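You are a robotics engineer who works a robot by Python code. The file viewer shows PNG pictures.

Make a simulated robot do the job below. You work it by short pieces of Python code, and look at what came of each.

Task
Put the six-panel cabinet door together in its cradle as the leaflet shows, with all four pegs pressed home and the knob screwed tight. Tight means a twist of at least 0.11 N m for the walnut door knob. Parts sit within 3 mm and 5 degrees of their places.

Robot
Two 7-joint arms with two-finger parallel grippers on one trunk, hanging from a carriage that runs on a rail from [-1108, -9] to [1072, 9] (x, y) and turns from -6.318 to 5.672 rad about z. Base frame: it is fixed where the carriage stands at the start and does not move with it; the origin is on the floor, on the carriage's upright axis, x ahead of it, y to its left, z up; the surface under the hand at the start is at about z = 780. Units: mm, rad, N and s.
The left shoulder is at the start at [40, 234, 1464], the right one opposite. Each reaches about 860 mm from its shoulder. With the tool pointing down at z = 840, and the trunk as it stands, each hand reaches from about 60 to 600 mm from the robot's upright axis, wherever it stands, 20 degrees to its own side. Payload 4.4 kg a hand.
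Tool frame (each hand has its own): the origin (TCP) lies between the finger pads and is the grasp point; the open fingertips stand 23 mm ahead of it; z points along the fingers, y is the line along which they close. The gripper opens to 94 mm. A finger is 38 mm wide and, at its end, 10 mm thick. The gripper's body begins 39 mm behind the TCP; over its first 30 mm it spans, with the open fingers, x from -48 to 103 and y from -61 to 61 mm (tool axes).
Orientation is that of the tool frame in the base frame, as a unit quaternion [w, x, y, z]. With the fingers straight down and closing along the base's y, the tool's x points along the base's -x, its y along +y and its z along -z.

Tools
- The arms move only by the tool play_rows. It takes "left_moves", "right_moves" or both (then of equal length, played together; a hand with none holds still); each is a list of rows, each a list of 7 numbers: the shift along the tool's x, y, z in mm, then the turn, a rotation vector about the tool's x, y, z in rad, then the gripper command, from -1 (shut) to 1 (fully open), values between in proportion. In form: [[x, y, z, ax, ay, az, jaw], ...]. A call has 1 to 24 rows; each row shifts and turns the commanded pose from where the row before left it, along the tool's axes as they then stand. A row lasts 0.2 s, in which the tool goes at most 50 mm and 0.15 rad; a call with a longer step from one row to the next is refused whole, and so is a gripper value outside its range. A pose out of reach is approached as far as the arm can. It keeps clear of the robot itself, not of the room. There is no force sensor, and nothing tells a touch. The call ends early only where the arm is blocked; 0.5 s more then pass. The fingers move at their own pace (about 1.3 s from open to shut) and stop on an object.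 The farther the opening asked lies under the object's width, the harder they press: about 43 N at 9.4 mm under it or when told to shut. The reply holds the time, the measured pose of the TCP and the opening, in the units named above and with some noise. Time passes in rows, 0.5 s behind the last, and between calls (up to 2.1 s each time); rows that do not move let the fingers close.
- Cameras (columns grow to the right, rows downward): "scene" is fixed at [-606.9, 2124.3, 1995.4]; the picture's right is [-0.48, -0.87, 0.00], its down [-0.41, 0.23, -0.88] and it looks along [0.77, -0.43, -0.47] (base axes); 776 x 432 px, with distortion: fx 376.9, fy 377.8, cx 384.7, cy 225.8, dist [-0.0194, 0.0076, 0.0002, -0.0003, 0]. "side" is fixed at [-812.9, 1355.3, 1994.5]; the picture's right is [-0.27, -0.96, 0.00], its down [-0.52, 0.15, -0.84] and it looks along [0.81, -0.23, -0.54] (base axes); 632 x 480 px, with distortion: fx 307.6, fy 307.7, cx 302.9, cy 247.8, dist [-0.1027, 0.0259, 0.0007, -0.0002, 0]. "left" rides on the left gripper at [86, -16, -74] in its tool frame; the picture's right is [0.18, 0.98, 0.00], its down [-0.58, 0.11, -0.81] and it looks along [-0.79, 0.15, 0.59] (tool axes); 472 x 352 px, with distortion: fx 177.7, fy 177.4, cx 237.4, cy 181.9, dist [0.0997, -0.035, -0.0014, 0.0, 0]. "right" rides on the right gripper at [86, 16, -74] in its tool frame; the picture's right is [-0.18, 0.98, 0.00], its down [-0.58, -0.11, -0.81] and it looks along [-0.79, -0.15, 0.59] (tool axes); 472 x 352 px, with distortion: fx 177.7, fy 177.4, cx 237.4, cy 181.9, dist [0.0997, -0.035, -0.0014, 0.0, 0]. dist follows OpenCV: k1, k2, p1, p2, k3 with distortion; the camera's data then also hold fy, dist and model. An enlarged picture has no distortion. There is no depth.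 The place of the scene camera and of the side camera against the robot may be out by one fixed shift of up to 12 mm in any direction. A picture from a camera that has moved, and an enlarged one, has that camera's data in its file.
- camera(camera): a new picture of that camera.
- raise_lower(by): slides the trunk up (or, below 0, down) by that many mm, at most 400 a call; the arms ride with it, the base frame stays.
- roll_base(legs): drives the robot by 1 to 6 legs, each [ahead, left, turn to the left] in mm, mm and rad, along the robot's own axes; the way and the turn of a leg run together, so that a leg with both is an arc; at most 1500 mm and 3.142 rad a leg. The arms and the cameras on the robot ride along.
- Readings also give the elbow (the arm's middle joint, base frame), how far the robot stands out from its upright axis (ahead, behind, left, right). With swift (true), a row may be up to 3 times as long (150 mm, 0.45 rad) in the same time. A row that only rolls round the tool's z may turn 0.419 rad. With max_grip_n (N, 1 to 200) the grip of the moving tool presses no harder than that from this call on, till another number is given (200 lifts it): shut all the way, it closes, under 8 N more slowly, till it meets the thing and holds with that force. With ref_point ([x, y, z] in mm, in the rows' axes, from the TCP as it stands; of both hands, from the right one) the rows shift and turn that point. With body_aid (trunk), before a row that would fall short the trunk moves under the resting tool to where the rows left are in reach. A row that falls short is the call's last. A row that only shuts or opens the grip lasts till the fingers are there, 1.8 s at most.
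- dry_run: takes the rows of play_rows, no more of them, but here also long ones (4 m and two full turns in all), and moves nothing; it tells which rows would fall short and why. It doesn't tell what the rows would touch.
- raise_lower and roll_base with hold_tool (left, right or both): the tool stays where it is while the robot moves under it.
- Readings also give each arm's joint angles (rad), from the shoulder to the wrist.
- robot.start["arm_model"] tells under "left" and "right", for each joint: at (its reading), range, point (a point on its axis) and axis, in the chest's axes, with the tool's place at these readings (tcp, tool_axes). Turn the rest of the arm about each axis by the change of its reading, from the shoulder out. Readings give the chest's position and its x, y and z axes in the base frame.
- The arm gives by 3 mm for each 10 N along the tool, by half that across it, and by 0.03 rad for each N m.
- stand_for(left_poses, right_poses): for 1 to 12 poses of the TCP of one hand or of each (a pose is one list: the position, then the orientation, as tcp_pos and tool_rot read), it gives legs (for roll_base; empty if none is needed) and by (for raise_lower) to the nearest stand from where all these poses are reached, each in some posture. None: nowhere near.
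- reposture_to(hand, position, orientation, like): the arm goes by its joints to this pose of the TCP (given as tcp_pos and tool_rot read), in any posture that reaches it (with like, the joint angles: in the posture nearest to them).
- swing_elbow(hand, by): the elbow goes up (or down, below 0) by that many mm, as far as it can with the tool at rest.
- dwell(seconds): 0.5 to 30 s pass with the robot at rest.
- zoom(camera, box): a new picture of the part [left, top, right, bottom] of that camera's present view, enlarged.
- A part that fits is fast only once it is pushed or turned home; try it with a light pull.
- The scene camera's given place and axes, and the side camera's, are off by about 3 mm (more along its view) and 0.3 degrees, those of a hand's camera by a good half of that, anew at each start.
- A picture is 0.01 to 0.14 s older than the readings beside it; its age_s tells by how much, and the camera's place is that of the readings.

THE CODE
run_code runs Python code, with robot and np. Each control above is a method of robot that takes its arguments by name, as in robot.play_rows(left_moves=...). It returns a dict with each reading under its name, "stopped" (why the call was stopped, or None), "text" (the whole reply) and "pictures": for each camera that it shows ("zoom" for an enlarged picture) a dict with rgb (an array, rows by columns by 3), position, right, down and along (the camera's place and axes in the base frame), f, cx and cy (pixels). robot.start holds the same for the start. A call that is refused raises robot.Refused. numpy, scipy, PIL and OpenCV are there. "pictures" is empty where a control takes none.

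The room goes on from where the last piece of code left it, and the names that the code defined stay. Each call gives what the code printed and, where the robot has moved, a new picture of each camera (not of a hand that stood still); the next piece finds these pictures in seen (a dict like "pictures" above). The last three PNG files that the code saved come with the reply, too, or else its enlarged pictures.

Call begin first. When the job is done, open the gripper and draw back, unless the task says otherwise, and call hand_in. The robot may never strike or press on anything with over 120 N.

Request:
begin()

```text
The code runs in /workdir/runs/start0.
clock: 0.0
left_tcp_pos: [549.6, 34.0, 1095.6]
left_tool_rot: [0.0, 0.001, 1.0, 0.0]
left_opening: 94.0
left_joint angles: [0.724, 0.082, -0.775, 1.36, 0.553, -1.838, 0.761]
left_elbow: [302.4, 241.9, 1197.9]
right_tcp_pos: [466.2, -363.9, 1066.6]
right_tool_rot: [0.0, 0.0, 1.0, 0.0]
right_opening: 93.9
right_joint angles: [0.248, 0.267, 0.101, 1.728, 0.255, -1.995, -0.061]
right_elbow: [157.6, -333.8, 1120.9]
trunk travel left (down, up): [-681.0, 89.0]
robot x, y, heading: [2.0, -0.5, -0.001]
stands out: [604.0, 94.0, 321.0, 424.0]
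chest position: [0.1, 0.7, 1464.4]
chest axes: [[1.0, 0.0, 0.0], [0.0, 1.0, 0.0], [0.0, 0.0, 1.0]]
at 0 s; pictures: scene, right, left, side
```

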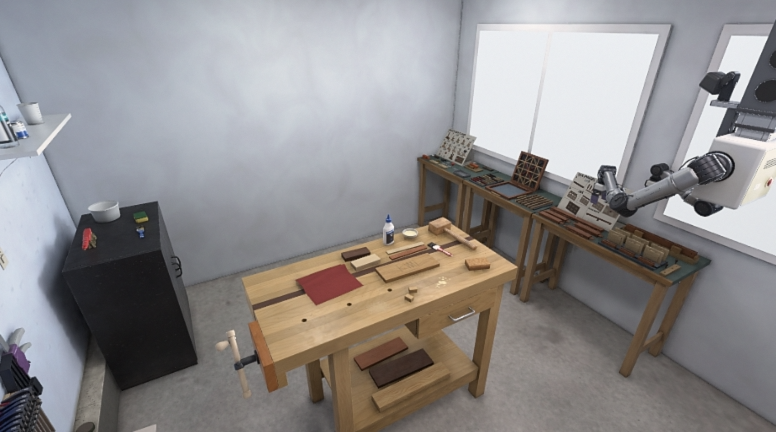

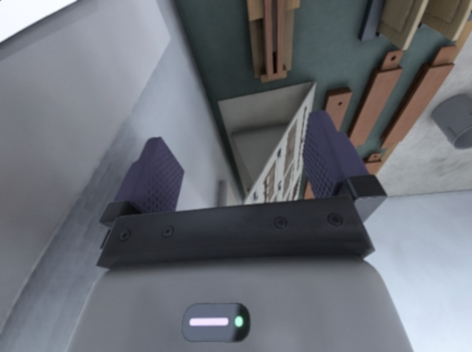

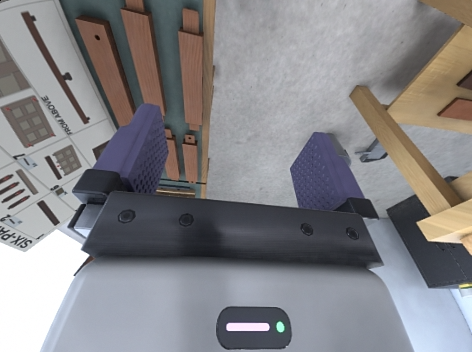

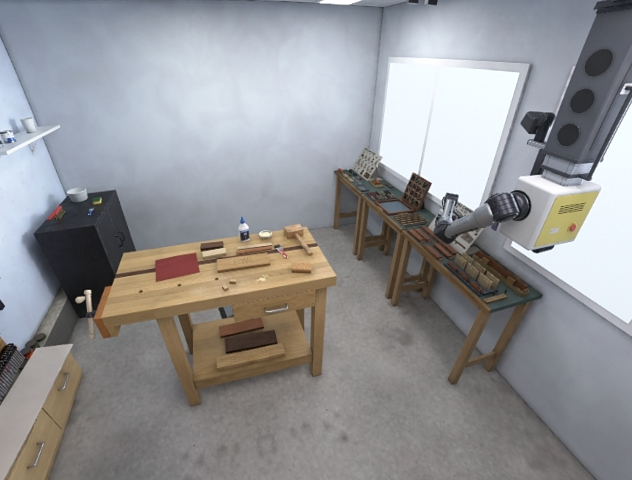

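```python
import json
print(robot.start.keys())
print(robot.start['arm_model'])
print(robot.start['text'])
for k,v in robot.start['pictures'].items():
    print(k,{a:b for a,b in v.items() if a!='rgb'})
r=robot.zoom(camera='scene',box=[540,160,720,300])
r2=robot.zoom(camera='side',box=[400,190,550,320])
```

```text
dict_keys(['stopped', 'text', 'clock', 'left_tcp_pos', 'left_tool_rot', 'left_opening', 'left_joint angles', 'left_elbow', 'right_tcp_pos', 'right_tool_rot', 'right_opening', 'right_joint angles', 'right_elbow', 'trunk travel left (down, up)', 'robot x, y, heading', 'stands out', 'chest position', 'chest axes', 'pictures', 'arm_model'])
{'left': {'at': [0.72414, 0.08186, -0.77528, 1.35874, 0.55397, -1.83748, 0.76027], 'range': [[-1.15192, 2.96706], [-0.40143, 2.56563], [-2.56563, 2.56563], [0.03491, 2.51327], [-2.86234, 2.86234], [-2.00713, 2.00713], [-3.00197, 3.00197]], 'point': [[40.0, 161.4, 0.0], [40.0, 234.4, 0.0], [114.2, 243.5, -83.9], [305.2, 243.2, -266.1], [394.4, 181.0, -264.3], [549.1, 33.9, -206.0], [549.1, 33.9, -261.0]], 'axis': [[0.0, -1.0, 0.0], [0.7491, 0.0, 0.6624], [-0.6602, -0.0818, 0.7466], [-0.4856, -0.7118, -0.5074], [-0.6991, 0.6647, -0.2635], [-0.6891, -0.7247, 0.0001], [0.0001, 0.0001, 1.0]], 'slides': [False, False, False, False, False, False, False], 'tcp': [549.1, 33.9, -368.0], 'tool_axes': [[-1.0, 0.0, 0.0001], [0.0, 1.0, -0.0001], [-0.0001, -0.0001, -1.0]]}, 'right': {'at': [0.24714, 0.26686, 0.10158, 1.7277, 0.25464, -1.99561, -0.06074], 'range': [[-1.15192, 2.96706], [-0.40143, 2.56563], [-2.56563, 2.56563], [0.03491, 2.51327], [-2.86234, 2.86234], [-2.00713, 2.00713], [-3.00197, 3.00197]], 'point': [[40.0, -161.4, 0.0], [40.0, -234.3, 0.0], [66.5, -264.0, -105.1], [158.3, -336.1, -341.8], [265.0, -350.5, -326.5], [466.3, -362.8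, -235.3], [466.3, -362.8, -290.3]], 'axis': [[0.0, -1.0, 0.0], [-0.9696, 0.0, -0.2446], [0.2359, -0.2637, -0.9353], [-0.1624, -0.9597, 0.2295], [0.9095, -0.0553, 0.4121], [-0.0608, -0.9982, 0.0001], [0.0, -0.0001, -1.0]], 'slides': [False, False, False, False, False, False, False], 'tcp': [466.3, -362.8, -397.3], 'tool_axes': [[-1.0, 0.0, 0.0], [0.0, 1.0, -0.0001], [0.0, -0.0001, -1.0]]}}
clock: 0.0
left_tcp_pos: [549.6, 34.0, 1095.6]
left_tool_rot: [0.0, 0.001, 1.0, 0.0]
left_opening: 94.0
left_joint angles: [0.724, 0.082, -0.775, 1.36, 0.553, -1.838, 0.761]
left_elbow: [302.4, 241.9, 1197.9]
right_tcp_pos: [466.2, -363.9, 1066.6]
right_tool_rot: [0.0, 0.0, 1.0, 0.0]
right_opening: 93.9
right_joint angles: [0.248, 0.267, 0.101, 1.728, 0.255, -1.995, -0.061]
right_elbow: [157.6, -333.8, 1120.9]
trunk travel left (down, up): [-681.0, 89.0]
robot x, y, heading: [2.0, -0.5, -0.001]
stands out: [604.0, 94.0, 321.0, 424.0]
chest position: [0.1, 0.7, 1464.4]
chest axes: [[1.0, 0.0, 0.0], [0.0, 1.0, 0.0], [0.0, 0.0, 1.0]]
scene {'position': array([-606.9, 2124.3, 1995.4]), 'right': array([-0.4843, -0.8749,  0.    ]), 'down': array([-0.4104,  0.2272, -0.8831]), 'along': array([ 0.7726, -0.4277, -0.4691]), 'f': 376.9, 'cx': 384.7, 'cy': 225.8, 'fy': 377.8, 'dist': array([-0.0194,  0.0076,  0.0002, -0.0003,  0.    ]), 'model': 'radial', 'age_s': 0.124}
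right {'position': array([ 381.8, -346.3, 1141.1]), 'right': array([ 0.1857,  0.9826, -0.001 ]), 'down': array([ 0.5812, -0.109 ,  0.8065]), 'along': array([ 0.7923, -0.1503, -0.5913]), 'f': 177.7, 'cx': 237.4, 'cy': 181.9, 'fy': 177.4, 'dist': array([ 0.0997, -0.035 , -0.0014,  0.    ,  0.    ]), 'model': 'radial', 'age_s': 0.046}
left {'position': array([ 461.7,   17.7, 1170.8]), 'right': array([-1.837e-01,  9.830e-01, -4.000e-04]), 'down': array([0.5812, 0.109 , 0.8065]), 'along': array([ 0.7928,  0.1478, -0.5913]), 'f': 177.7, 'cx': 237.4, 'cy': 181.9, 'fy': 177.4, 'dist': array([ 0.0997, -0.035 , -0.0014,  0.    ,  0.    ]), 'model': 'radial', 'age_s': 0.044}
side {'position': array([-812.9, 1355.3, 1994.5]), 'right': array([-0.2708, -0.9626,  0.    ]), 'down': array([-0.5233,  0.1472, -0.8394]), 'along': array([ 0.808 , -0.2273, -0.5436]), 'f': 307.6, 'cx': 302.9, 'cy': 247.8, 'fy': 307.7, 'dist': array([-0.1027,  0.0259,  0.0007, -0.0002,  0.    ]), 'model': 'radial', 'age_s': 0.105}
at 0 s; pictures: 002_zoom.png, 003_zoom.png
```

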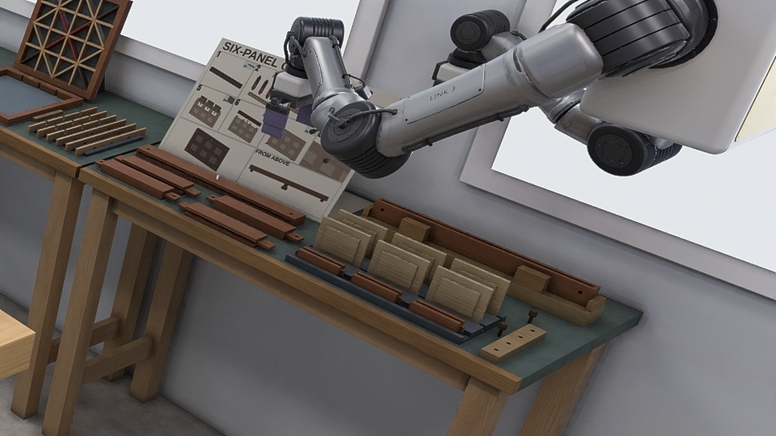

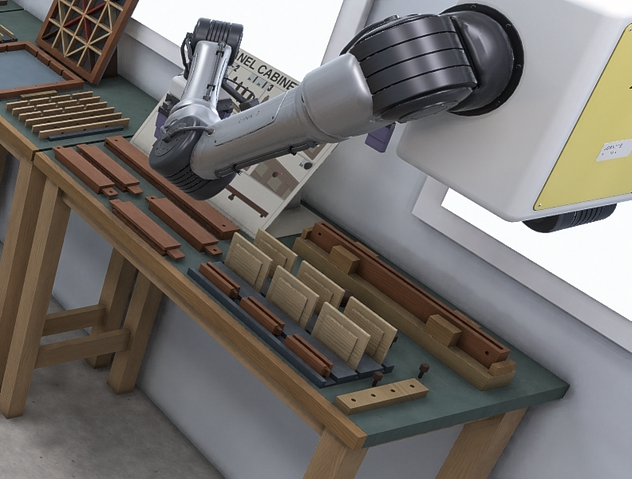

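```python
r=robot.zoom(camera='scene',box=[590,220,700,290])
r2=robot.zoom(camera='side',box=[440,245,540,315])
r3=robot.zoom(camera='left',box=[0,0,200,260])
```

```text
at 0 s; pictures: 004_zoom.png, 005_zoom.png, 006_zoom.png
```

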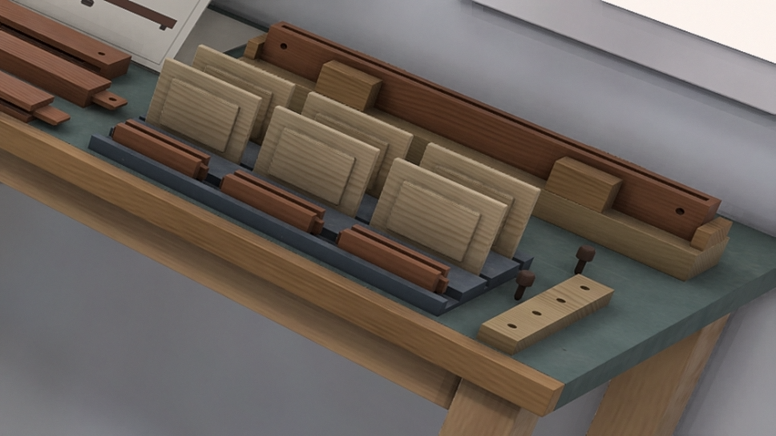

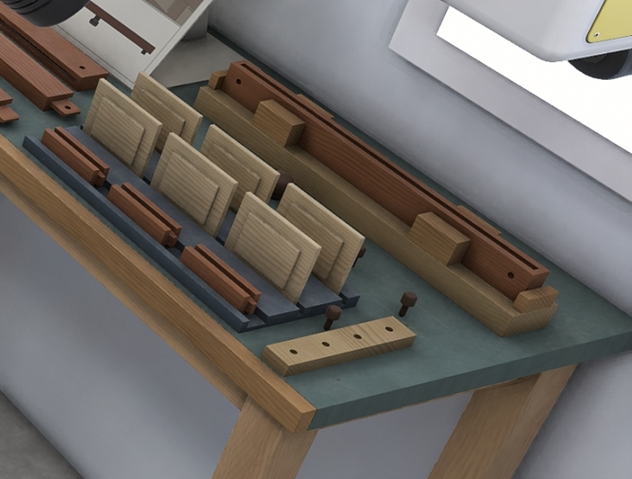

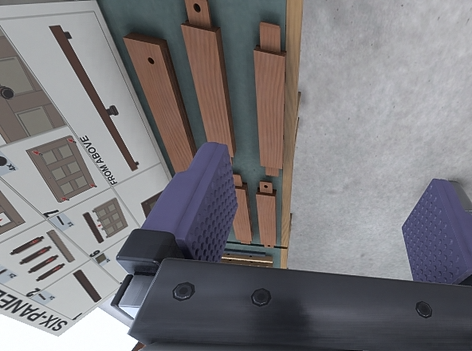

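```python
import cv2, numpy as np
from scipy.spatial.transform import Rotation as Rot
from PIL import Image
np.set_printoptions(precision=2,suppress=True,linewidth=160)
def q2R(q): return Rot.from_quat([q[1],q[2],q[3],q[0]]).as_matrix()
def R2q(R):
    q=Rot.from_matrix(R).as_quat(); return [float(q[3]),float(q[0]),float(q[1]),float(q[2])]
def Kd(p):
    K=np.array([[p['f'],0,p['cx']],[0,p.get('fy',p['f']),p['cy']],[0,0,1.]])
    d=np.array(p.get('dist',np.zeros(5)),float)
    return K,d
def camR(p): return np.array([p['right'],p['down'],p['along']],float).T
def ray(p,u,v):
    K,d=Kd(p)
    x=cv2.undistortPointsIter(np.array([[[u,v]]],float),K,d,None,None,(3,100,1e-9))[0,0]
    w=camR(p)@np.array([x[0],x[1],1.]); return np.array(p['position'],float),w/np.linalg.norm(w)
def onplane(p,u,v,val,ax=2):
    o,w=ray(p,u,v); return o+w*(val-o[ax])/w[ax]
def proj(p,P):
    P=np.atleast_2d(np.array(P,float)); K,d=Kd(p)
    c=(P-np.array(p['position']))@camR(p)
    uv,_=cv2.projectPoints(c,np.zeros(3),np.zeros(3),K,d); return uv[:,0,:]
def tri(obs):
    A=np.zeros((3,3));b=np.zeros(3);rs=[]
    for p,u,v in obs:
        o,w=ray(p,u,v);M=np.eye(3)-np.outer(w,w);A+=M;b+=M@o;rs.append((o,M))
    X=np.linalg.solve(A,b); return X,np.array([np.linalg.norm(M@(X-o)) for o,M in rs])
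zs=r['pictures']['zoom']; zd=r2['pictures']['zoom']
print({a:b for a,b in zs.items() if a!='rgb'})
print('table corner',tri([(zs,563,384),(zd,316,408)]))
print('stile hole',tri([(zs,680,211),(zd,511,275)]))
print('knob',tri([(zs,584,250),(zd,408,297)]))
print('knob2',tri([(zs,526,275),(zd,333,311)]))
print('stile far top',tri([(zs,270,24),(zd,231,65)]))
print('panel corner',tri([(zs,505,206),(zd,320,245)]))
sc=robot.start['pictures']['scene']
for uv in [(600,229),(587,173),(557,208),(709,260),(670,277)]:
    print(uv,onplane(sc,*uv,780))
print(robot.play_rows.__doc__)
```

```text
{'position': array([-606.9, 2124.3, 1995.4]), 'right': array([-0.48, -0.87,  0.  ]), 'down': array([-0.41,  0.23, -0.88]), 'along': array([ 0.77, -0.43, -0.47]), 'f': 2329.6, 'cx': -1235.2, 'cy': 36.5, 'age_s': 0.124}
table corner (array([ 57.57,  15.14, 808.25]), array([2.3, 2.3]))
stile hole (array([ 114.8 , -254.29,  866.1 ]), array([3.1, 3.1]))
knob (array([ 140.92, -166.85,  836.42]), array([3.53, 3.53]))
knob2 (array([143.09, -75.26, 837.86]), array([3.53, 3.53]))
stile far top (array([ 494.62, -252.83,  879.92]), array([5.86, 5.86]))
panel corner (array([175.96, -66.4 , 896.48]), array([1.78, 1.78]))
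(600, 229) [ 644.76 -243.99  780.  ]
(587, 173) [ 1397.5  -1159.85   780.  ]
(557, 208) [1013.59 -265.38  780.  ]
(709, 260) [  86.58 -458.28  780.  ]
(670, 277) [106.86 -71.   780.  ]
None
at 0 s; pictures: none, as the robot has not moved
```

```python
import time
S={'last':robot.start}
CMD={h:[np.array(robot.start[h+'_tcp_pos'],float),q2R(robot.start[h+'_tool_rot'])] for h in('left','right')}
JAW={'left':1.0,'right':1.0}
def meas(h,r=None):
    r=r or S['last']; return np.array(r[h+'_tcp_pos'],float),q2R(r[h+'_tool_rot'])
def sync(h=None):
    for k in ([h] if h else ['left','right']): CMD[k]=list(meas(k))
def Rz(a): return Rot.from_euler('z',a,degrees=True).as_matrix()
def Rx(a): return Rot.from_euler('x',a,degrees=True).as_matrix()
def Ry(a): return Rot.from_euler('y',a,degrees=True).as_matrix()
D0=np.array([[-1,0,0],[0,1,0],[0,0,-1.]])
def mkrows(p0,R0,p1,R1,jaw,step=40,astep=0.13,nmin=1):
    rv=Rot.from_matrix(R0.T@R1).as_rotvec()
    n=int(max(nmin,np.ceil(np.linalg.norm(p1-p0)/step),np.ceil(np.linalg.norm(rv)/astep)))
    rows=[];R=R0.copy();d=(p1-p0)/n;dR=Rot.from_rotvec(rv/n).as_matrix()
    for i in range(n):
        rows.append([*map(float,R.T@d),*map(float,rv/n),float(jaw)]);R=R@dR
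    return rows
def integ(p,R,rows):
    p=p.copy();R=R.copy()
    for w in rows:
        p=p+R@np.array(w[:3]);R=R@Rot.from_rotvec(w[3:6]).as_matrix()
    return p,R
def status(h):
    p,R=meas(h);r=S['last']
    e=Rot.from_matrix(R@CMD[h][1].T).as_rotvec()
    print(h,'t',r['clock'],'p',p,'err',p-CMD[h][0],'rot err(deg)',np.degrees(e),'open',r[h+'_opening'],'J',np.array(r[h+'_joint angles']),'stop',r['stopped'])
def play(h,rows,quiet=False,**kw):
    for i in range(0,len(rows),24):
        ch=rows[i:i+24]
        r=robot.play_rows(**{h+'_moves':ch},**kw);S['last']=r
        CMD[h]=list(integ(*CMD[h],ch));JAW[h]=ch[-1][6]
        if r['stopped']:
            print('STOPPED',r['stopped']);print(r['text'][:600]);status(h);sync(h);return False
    if not quiet: status(h)
    return True
def go(h,p=None,R=None,jaw=None,step=40,astep=0.13,nmin=1,quiet=False,**kw):
    p0,R0=CMD[h]
    p=p0 if p is None else np.array(p,float);R=R0 if R is None else R
    return play(h,mkrows(p0,R0,p,R,JAW[h] if jaw is None else jaw,step,astep,nmin),quiet,**kw)
def dry(h,wps):
    p0,R0=CMD[h];rows=[]
    for p,R in wps:
        p=np.array(p,float);rows+=mkrows(p0,R0,p,R,JAW[h],step=150,astep=0.6);p0,R0=p,R
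    r=robot.dry_run(**{h+'_moves':rows});print(len(rows),'rows:',r['text'][:700]);return r
def op2jaw(w): return float(np.clip(w/94*2-1,-1,1))
Rl=Rz(-90)@D0
_=dry('left',[([650,50,1100],Rl),([680,0,1080],Rx(-25)@Rl)])
print(_.keys())
```

```text
4 rows: every row is in reach
dict_keys(['stopped', 'text', 'every row is in reach', 'pictures'])
at 0 s; pictures: scene, side
```

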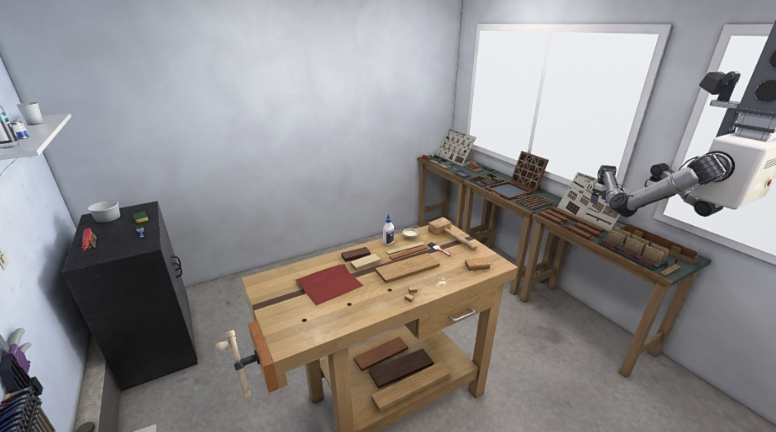

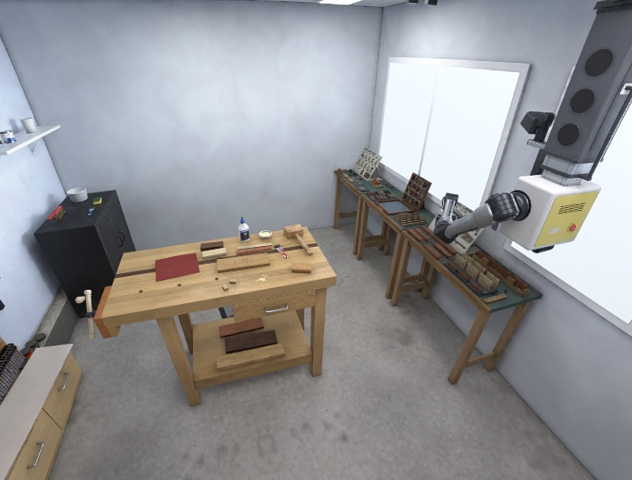

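```python
go('left',[650,50,1100],Rl)
go('left',[700,-20,1060],Rx(-30)@Rl)
```

```text
left t 3.1 p [ 649.4   49.8 1101.4] err [-0.6 -0.2  1.4] rot err(deg) [-0.16 -0.    0.16] open 94.0 J [ 1.05  0.04 -1.01  0.81  0.84 -1.55 -0.94] stop None
left t 4.7 p [ 679.1    7.2 1074.5] err [-20.9  27.2  14.5] rot err(deg) [12.01  0.28  0.09] open 94.0 J [ 1.14 -0.16 -0.84  0.26  1.02 -1.25 -1.29] stop None
at 5 s; pictures: scene, left, side
```

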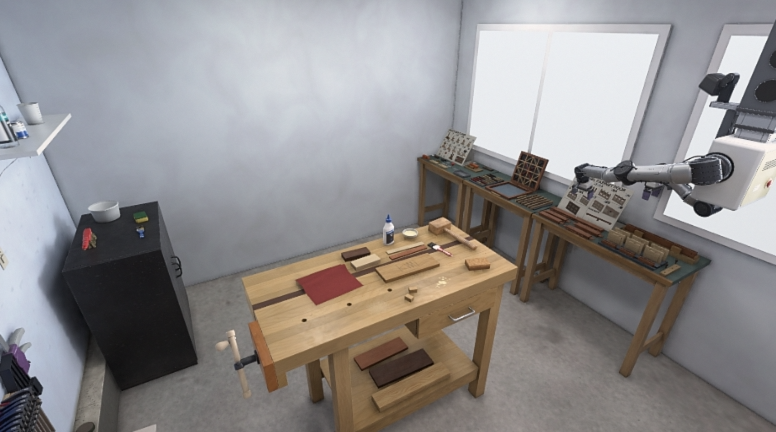

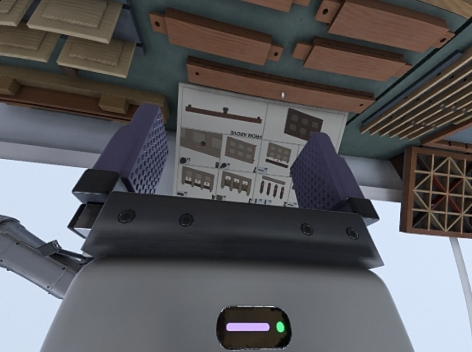

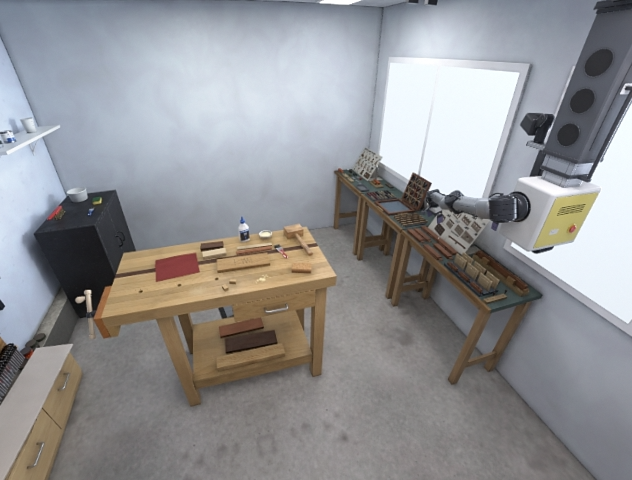

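```python
print(S['last']['text'])
sync('left')
cnt=[0]
def save(img,name='v',rot=0,scale=1):
    im=Image.fromarray(np.asarray(img).astype(np.uint8))
    if scale!=1: im=im.resize((int(im.width*scale),int(im.height*scale)),Image.BICUBIC)
    if rot: im=im.rotate(rot,expand=True,resample=Image.BICUBIC)
    cnt[0]+=1;im.save(f'{name}_{cnt[0]}.png')
def zoom(cam,box): return robot.zoom(camera=cam,box=[float(b) for b in box])['pictures']['zoom']
def cam(c): return robot.camera(camera=c)['pictures'][c]
z=zoom('left',[170,75,355,210]);save(z['rgb'],rot=180,scale=2)
```

```text
clock: 4.7
left_tcp_pos: [679.1, 7.2, 1074.5]
left_tool_rot: [0.109, 0.697, 0.699, -0.112]
left_opening: 94.0
left_joint angles: [1.143, -0.162, -0.838, 0.264, 1.016, -1.248, -1.29]
left_elbow: [381.0, 150.6, 1326.2]
left hand out of reach, approached as far as the arm can: row 4 (row 4: the arm is stretched; short by 19.0 mm and 0.105 rad)
right_tcp_pos: [466.2, -363.9, 1066.6]
right_tool_rot: [0.0, 0.0, 1.0, 0.0]
right_opening: 93.9
right_joint angles: [0.251, 0.272, 0.099, 1.738, 0.262, -2.011, -0.054]
right_elbow: [157.6, -340.6, 1117.4]
left joints allow a turn about the tool's z of: [1.745, -4.189]
trunk travel left (down, up): [-675.0, 95.0]
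robot x, y, heading: [2.0, -0.5, -0.001]
stands out: [741.0, 94.0, 300.0, 424.0]
chest position: [-0.1, 0.6, 1458.6]
chest axes: [[1.0, 0.0, 0.0], [0.0, 1.0, 0.0], [0.0, 0.0, 1.0]]
at 5 s; pictures: v_1.png
```

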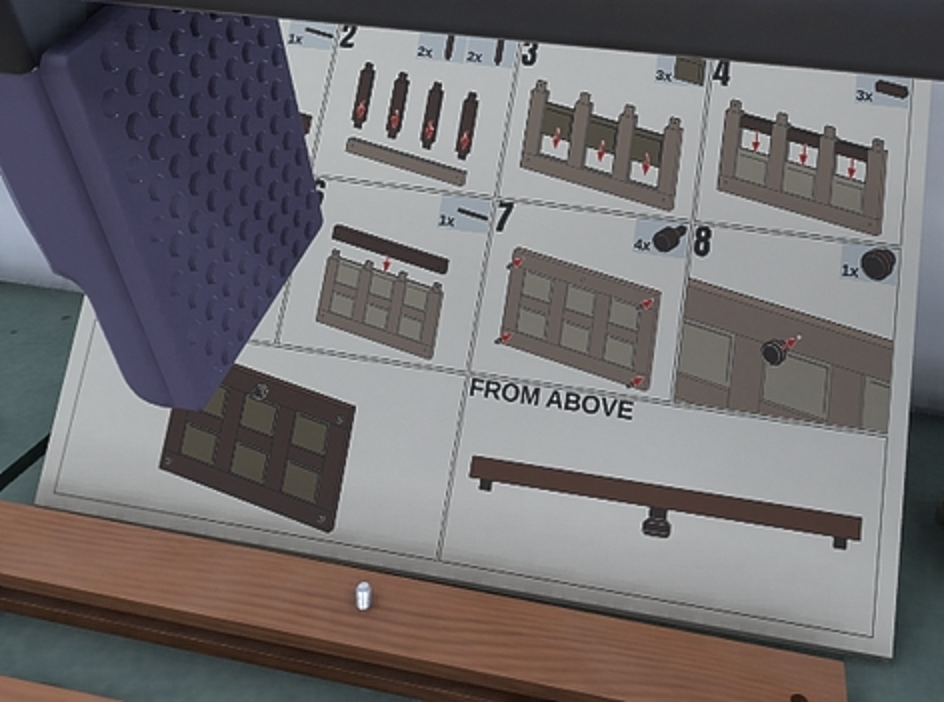

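```python
def play(h,rows,quiet=False,**kw):
    for i in range(0,len(rows),24):
        ch=rows[i:i+24]
        r=robot.play_rows(**{h+'_moves':ch},**kw);S['last']=r
        CMD[h]=list(integ(*CMD[h],ch));JAW[h]=ch[-1][6]
        extra=[l for l in r['text'].split('\n') if not any(l.startswith(s) for s in ('clock','left_','right_','trunk travel','robot x','stands out','chest ','left joints allow','right joints allow'))]
        if extra: print('NOTE',extra)
        if r['stopped'] or 'out of reach' in r['text']:
            print('STOPPED',r['stopped']);status(h);sync(h);return False
    if not quiet: status(h)
    return True
Rv=Rz(15)@Rx(-42)@Rl
d=dry('left',[([600,20,1080],Rx(-20)@Rl),([600,-30,1060],Rv)])
```

```text
2 rows: every row is in reach
at 5 s; pictures: scene, side
```

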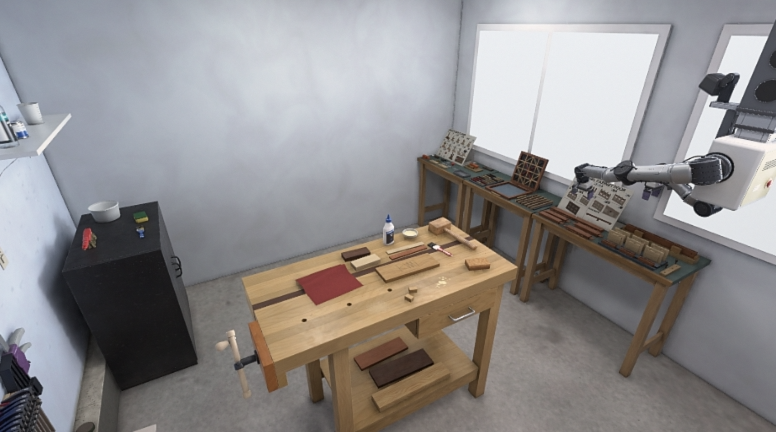

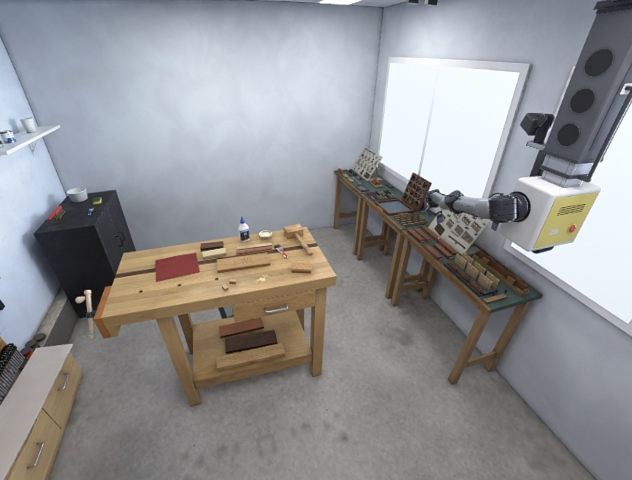

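```python
p_a=seen.get('left')
go('left',[600,20,1080],Rx(-20)@Rl); go('left',[600,-30,1060],Rv)
pl=cam('left')
z=zoom('left',[150,10,380,182]);save(z['rgb'],rot=180,scale=2)
```

```text
left t 5.8 p [ 598.6   21.5 1081.7] err [-1.4  1.5  1.7] rot err(deg) [ 0.05 -0.54  0.18] open 94.0 J [ 0.84  0.15 -0.86  1.15  0.95 -1.45 -0.89] stop None
left t 7.1 p [ 599.4  -28.2 1059.7] err [-0.6  1.8 -0.3] rot err(deg) [ 0.11 -0.35 -0.07] open 94.0 J [ 0.67  0.09 -0.71  1.17  0.99 -1.11 -0.81] stop None
at 7 s; pictures: scene, left, side, v_2.png
```

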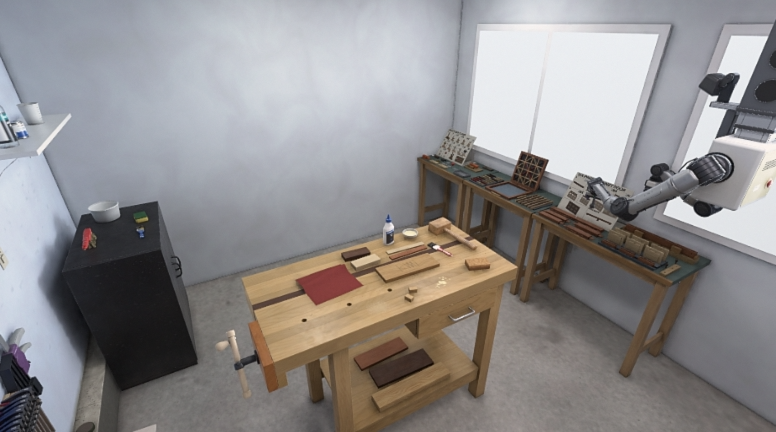

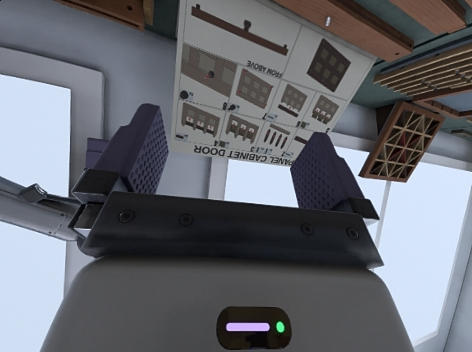

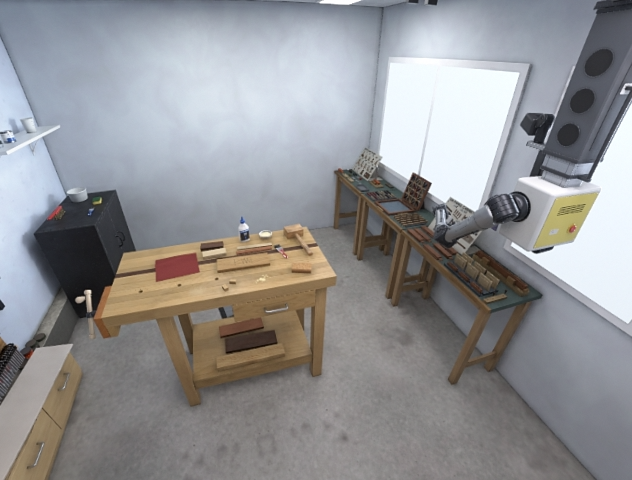

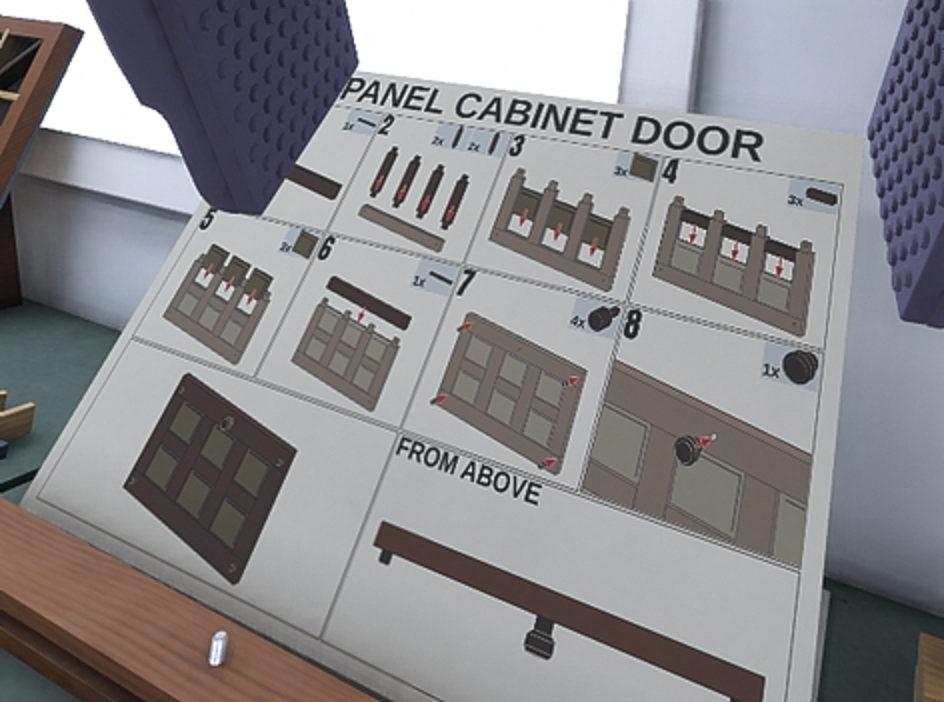

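```python
z=zoom('left',[245,105,323,163]);save(z['rgb'],rot=180,scale=2)
z=zoom('left',[172,95,262,160]);save(z['rgb'],rot=180,scale=2)
z=zoom('left',[270,35,360,130]);save(z['rgb'],rot=180,scale=2.5)
```

```text
at 7 s; pictures: v_3.png, v_4.png, v_5.png
```

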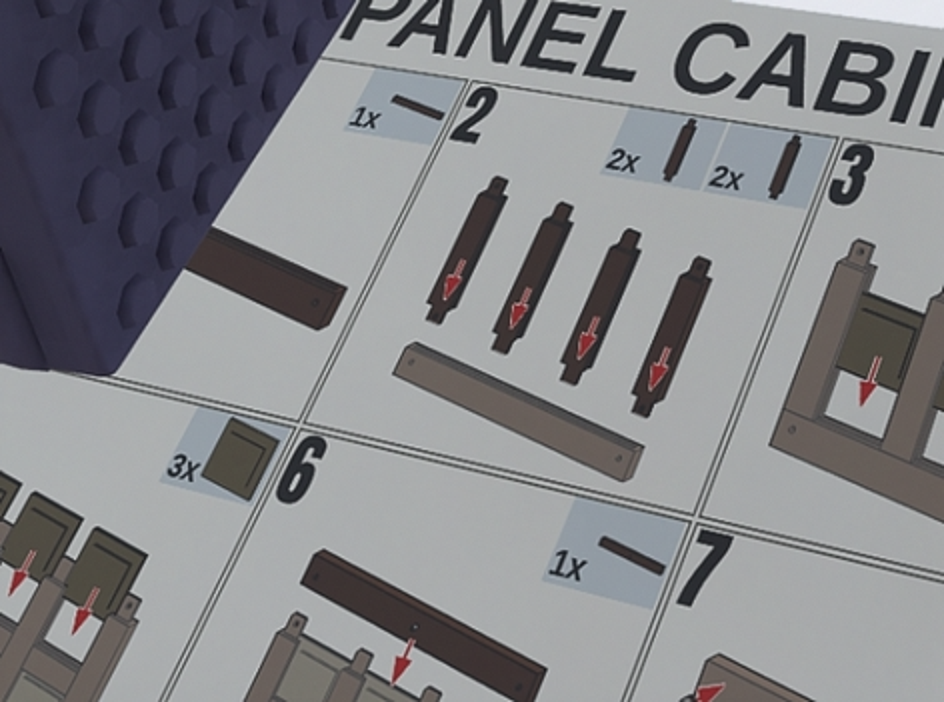

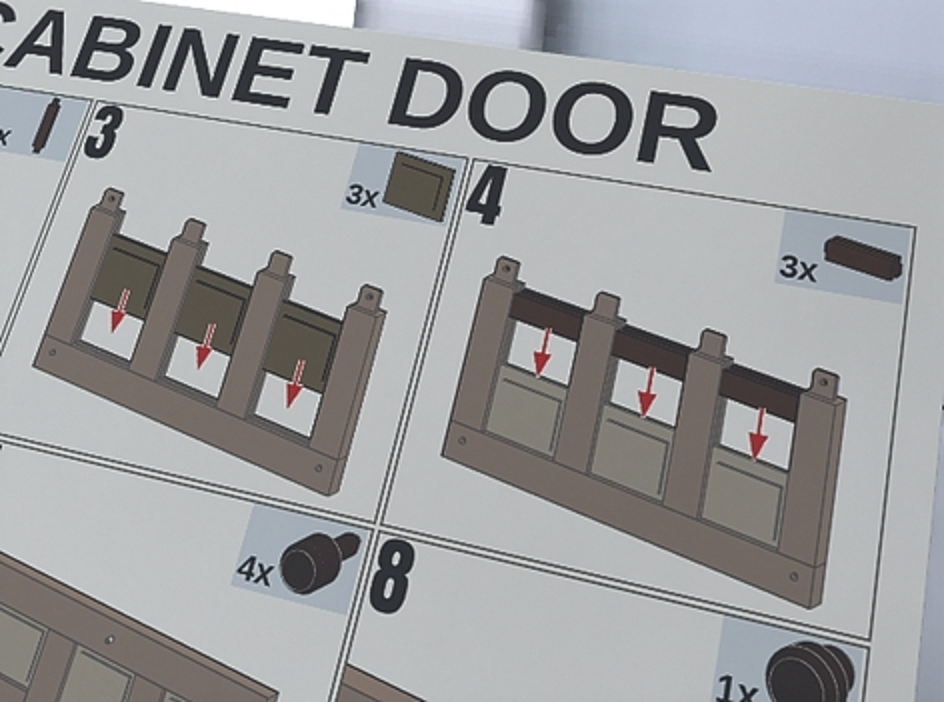

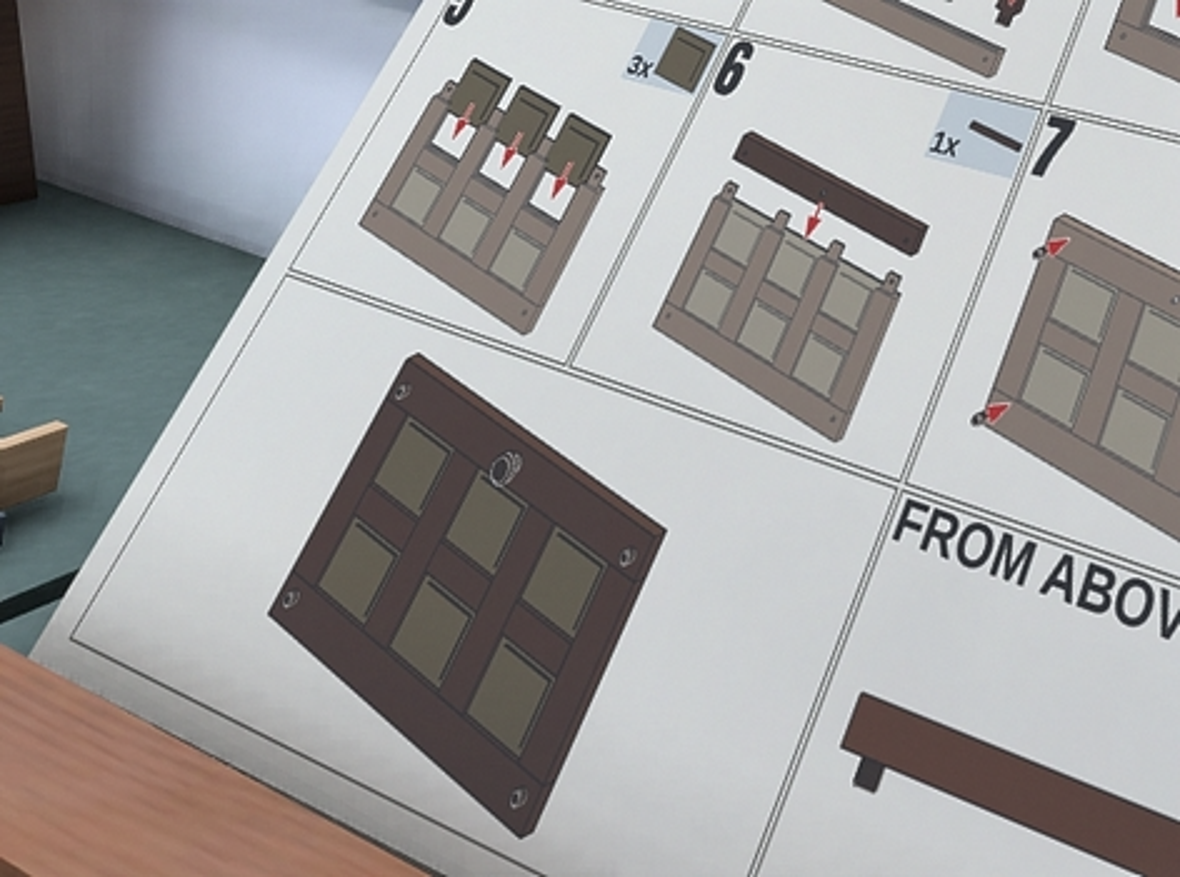

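```python
go('left',[600,0,1080],Rx(-10)@Rl,quiet=True)
go('left',[660,-60,1060],Rx(15)@Rl)
pl=cam('left');save(pl['rgb'],rot=180,scale=2)
```

```text
NOTE ['left hand out of reach, approached as far as the arm can: row 3 (row 3: the arm is stretched; short by 10.0 mm and 0.052 rad)']
STOPPED None
left t 9.6 p [ 638.9  -37.5 1069.4] err [-21.1  22.5   9.4] rot err(deg) [-9.4  -0.38 -0.21] open 94.0 J [ 1.13 -0.3  -1.05  0.3   0.74 -1.4  -0.98] stop None
at 10 s; pictures: scene, left, side, v_6.png
```

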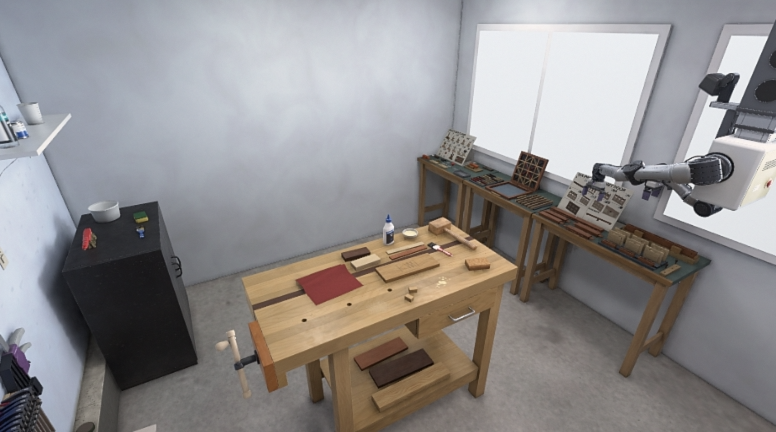

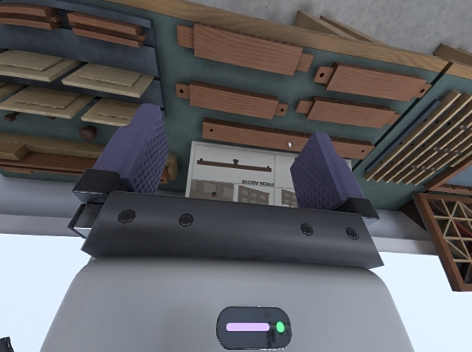

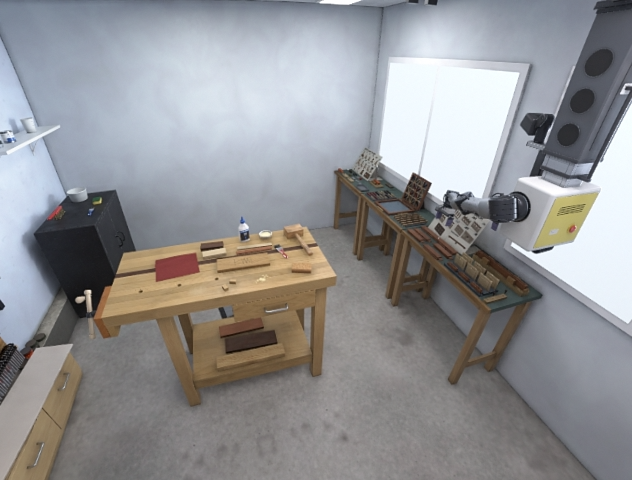

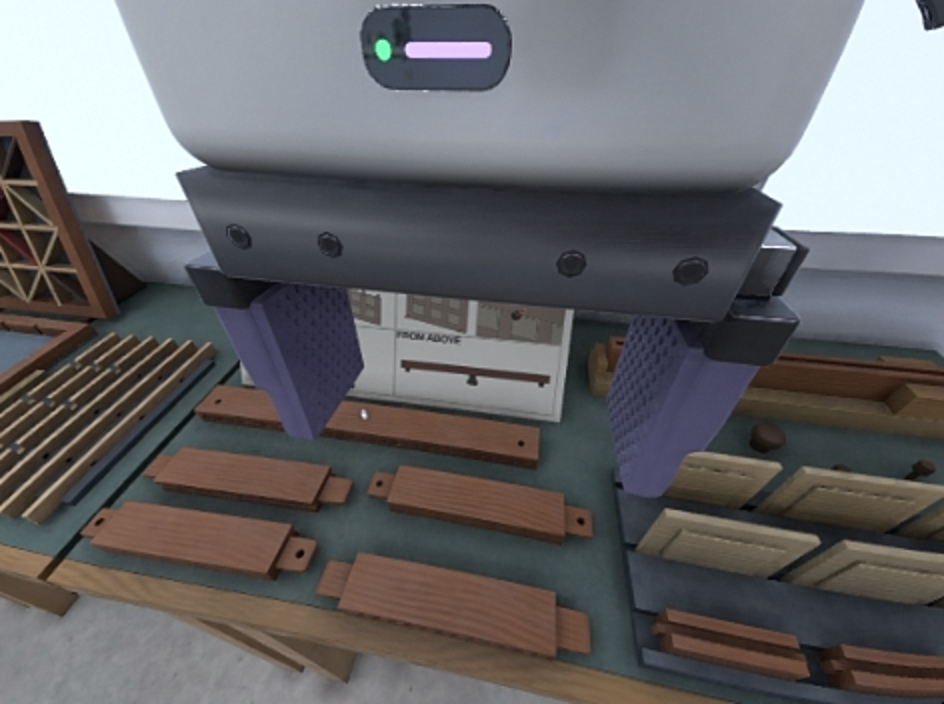

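```python
from PIL import ImageDraw
def capture(c,pts=None,box=None,tile=100,maxn=16):
    """zoom tiles covering projection of pts"""
    p=cam(c);H,W=p['rgb'].shape[:2]
    if box is None:
        pts=np.array(pts,float);cc=(pts-p['position'])@camR(p)
        ok=(cc[:,2]>5)&(np.abs(cc[:,0]/np.maximum(cc[:,2],1e-3))<1.35)&(np.abs(cc[:,1]/np.maximum(cc[:,2],1e-3))<1.05)
        cc=cc[ok];uv=np.c_[cc[:,0]/cc[:,2]*p['f']+p['cx'],cc[:,1]/cc[:,2]*p['f']+p['cy']]
        box=[max(0,uv[:,0].min()-12),max(0,uv[:,1].min()-12),min(W,uv[:,0].max()+12),min(H,uv[:,1].max()+12)]
    while True:
        tw=tile;th=tile*H/W
        nx=int(np.ceil((box[2]-box[0]-8)/(tw-8)));ny=int(np.ceil((box[3]-box[1]-8)/(th-8)))
        nx=max(nx,1);ny=max(ny,1)
        if nx*ny<=maxn:break
        tile*=1.1
    xs=np.linspace(box[0],max(box[0],box[2]-tw),nx);ys=np.linspace(box[1],max(box[1],box[3]-th),ny)
    T=[]
    for y in ys:
        for x in xs:
            x=min(x,W-tw);y=min(y,H-th)
            T.append(zoom(c,[x,y,x+tw,y+th]))
    return {'full':p,'tiles':T,'cam':c,'r':S['last']}
def sample(cap,P):
    sh=P.shape[:2];P=P.reshape(-1,3);out=np.zeros((*sh,3),np.uint8)
    p=cap['full'];pos=np.array(cap.get('pos',p['position']));R=cap.get('R',camR(p))
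    c=(P-pos)@R;zz=np.maximum(c[:,2],1e-3);x=c[:,0]/zz;y=c[:,1]/zz
    d=p.get('dist',np.zeros(5));r2=x*x+y*y;k=1+d[0]*r2+d[1]*r2*r2
    xd=x*k+2*d[2]*x*y+d[3]*(r2+2*x*x);yd=y*k+d[2]*(r2+2*y*y)+2*d[3]*x*y
    u=xd*p['f']+p['cx'];v=yd*p.get('fy',p['f'])+p['cy'];u[(r2>3.3)|(c[:,2]<1)]=-100
    out=cv2.remap(p['rgb'],u.reshape(sh).astype(np.float32),v.reshape(sh).astype(np.float32),cv2.INTER_CUBIC)
    best=np.zeros(sh)
    for t in cap['tiles']:
        H,W=t['rgb'].shape[:2]
        u=(x*t['f']+t['cx']).reshape(sh);v=(y*t.get('fy',t['f'])+t['cy']).reshape(sh)
        m=np.minimum(np.minimum(u,W-1-u),np.minimum(v,H-1-v));m[(c[:,2]<1).reshape(sh)]=-1
        w=m>best
        if w.any():
            im=cv2.remap(t['rgb'],u.astype(np.float32),v.astype(np.float32),cv2.INTER_CUBIC);out[w]=im[w];best[w]=m[w]
    return out
def plane_pts(ax,val,a,b,res):
    A=np.arange(a[0],a[1],np.sign(a[1]-a[0])/res);B=np.arange(b[0],b[1],np.sign(b[1]-b[0])/res)
    AA,BB=np.meshgrid(A,B);V=np.full_like(AA,val)
    return np.stack({2:[AA,BB,V],1:[AA,V,BB],0:[V,AA,BB]}[ax],-1)
def ortho(cap,ax,val,a,b,res=3,tick=10,name='o',gain=1.0,show=True,marks=(),lines=()):
    P=plane_pts(ax,val,a,b,res);img=sample(cap,P)
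    if gain!=1: img=(255*(img/255.)**(1/gain)).astype(np.uint8)
    im=Image.fromarray(img);dr=ImageDraw.Draw(im)
    fa=lambda t:abs(t-a[0])*res;fb=lambda t:abs(t-b[0])*res
    lab=tick*max(1,int(np.ceil(36/(tick*res))))
    for t in np.arange(np.ceil(min(a)/tick)*tick,max(a),tick):
        for s in np.arange(np.ceil(min(b)/tick)*tick,max(b),tick):
            dr.point([(fa(t)+i,fb(s)+j) for i,j in((0,0),(1,0),(-1,0),(0,1),(0,-1))],fill=(0,255,255))
        if t%lab==0: dr.line([fa(t),0,fa(t),6],fill='yellow');dr.text((fa(t)-8,7),'%d'%t,fill='yellow')
    for s in np.arange(np.ceil(min(b)/tick)*tick,max(b),tick):
        if s%lab==0: dr.line([0,fb(s),6,fb(s)],fill='yellow');dr.text((8,fb(s)-5),'%d'%s,fill='yellow')
    for t,s in marks: dr.line([fa(t)-5,fb(s),fa(t)+5,fb(s)],fill='red');dr.line([fa(t),fb(s)-5,fa(t),fb(s)+5],fill='red')
    for t,s,t2,s2 in lines: dr.line([fa(t),fb(s),fa(t2),fb(s2)],fill=(0,255,0))
    if show: save(np.array(im),name)
    return np.array(im)
t0=time.time()
c1=capture('left',plane_pts(2,790,(520,1050),(-260,20),0.1).reshape(-1,3))
print(time.time()-t0,len(c1['tiles']),{a:b for a,b in c1['tiles'][0].items() if a!='rgb'},c1['full']['position'], c1['tiles'][-1]['position'])
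_=ortho(c1,2,798,(1060,500),(-280,30),res=2.5)
```

```text
13.987664699554443 12 {'position': array([ 622.1,   41.9, 1150.8]), 'right': array([0.98, 0.18, 0.02]), 'down': array([ 0.1 , -0.66,  0.74]), 'along': array([ 0.15, -0.73, -0.67]), 'f': 877.7, 'cx': 442.2, 'cy': 850.1, 'age_s': 0.043} [ 622.1   41.9 1150.8] [ 622.1   41.9 1150.8]
at 10 s; pictures: o_7.png
```

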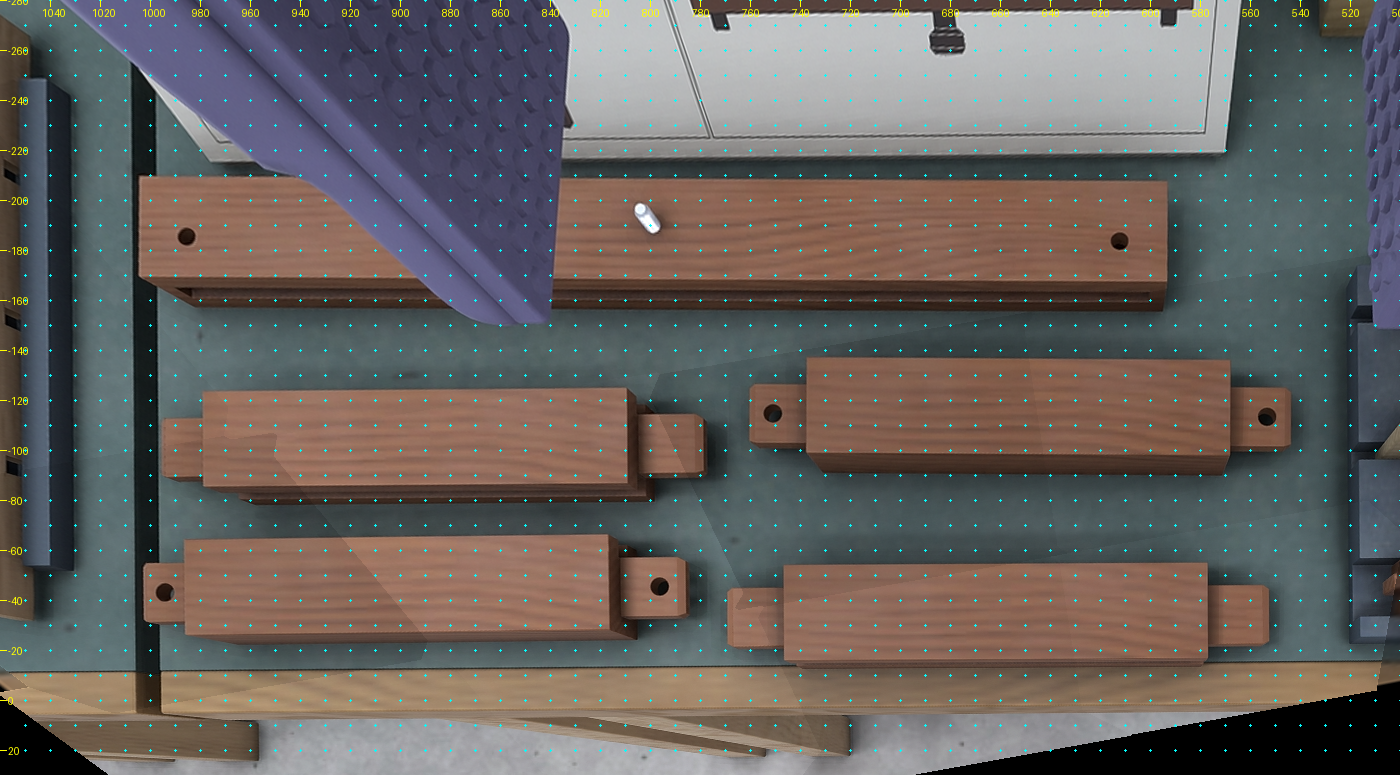

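```python
def dry(h,wps):
    p0,R0=CMD[h];rows=[]
    for p,R in wps:
        p=np.array(p,float);rows+=mkrows(p0,R0,p,R,JAW[h],step=150,astep=0.6);p0,R0=p,R
    r=robot.dry_run(**{h+'_moves':rows})
    if not r.get('every row is in reach') and 'every row is in reach' not in r['text']:
        print('DRY',len(rows),'rows:',r['text'][:900]);return False
    return True
def path(h,wps,**kw):
    if not dry(h,wps): return False
    p0,R0=CMD[h];rows=[]
    for p,R in wps:
        p=np.array(p,float);rows+=mkrows(p0,R0,p,R,JAW[h],step=kw.get('step',40),astep=kw.get('astep',0.13));p0,R0=p,R
    return play(h,rows,quiet=kw.get('quiet',False))
if path('left',[([500,-20,1080],Rl),([330,-120,1040],Rx(12)@Rl)]):
    c2=capture('left',plane_pts(2,800,(60,560),(-340,20),0.1).reshape(-1,3))
    save(c2['full']['rgb'],rot=180,scale=2)
    _=ortho(c2,2,780,(560,40),(-380,30),res=2.5)
```

```text
left t 12.3 p [ 330.5 -119.  1042.2] err [0.5 1.  2.2] rot err(deg) [ 0.66 -0.18  0.14] open 94.0 J [ 0.79 -0.09 -1.51  1.52  0.79 -1.86 -0.01] stop None
at 12 s; pictures: scene, left, side, v_8.png, o_9.png
```

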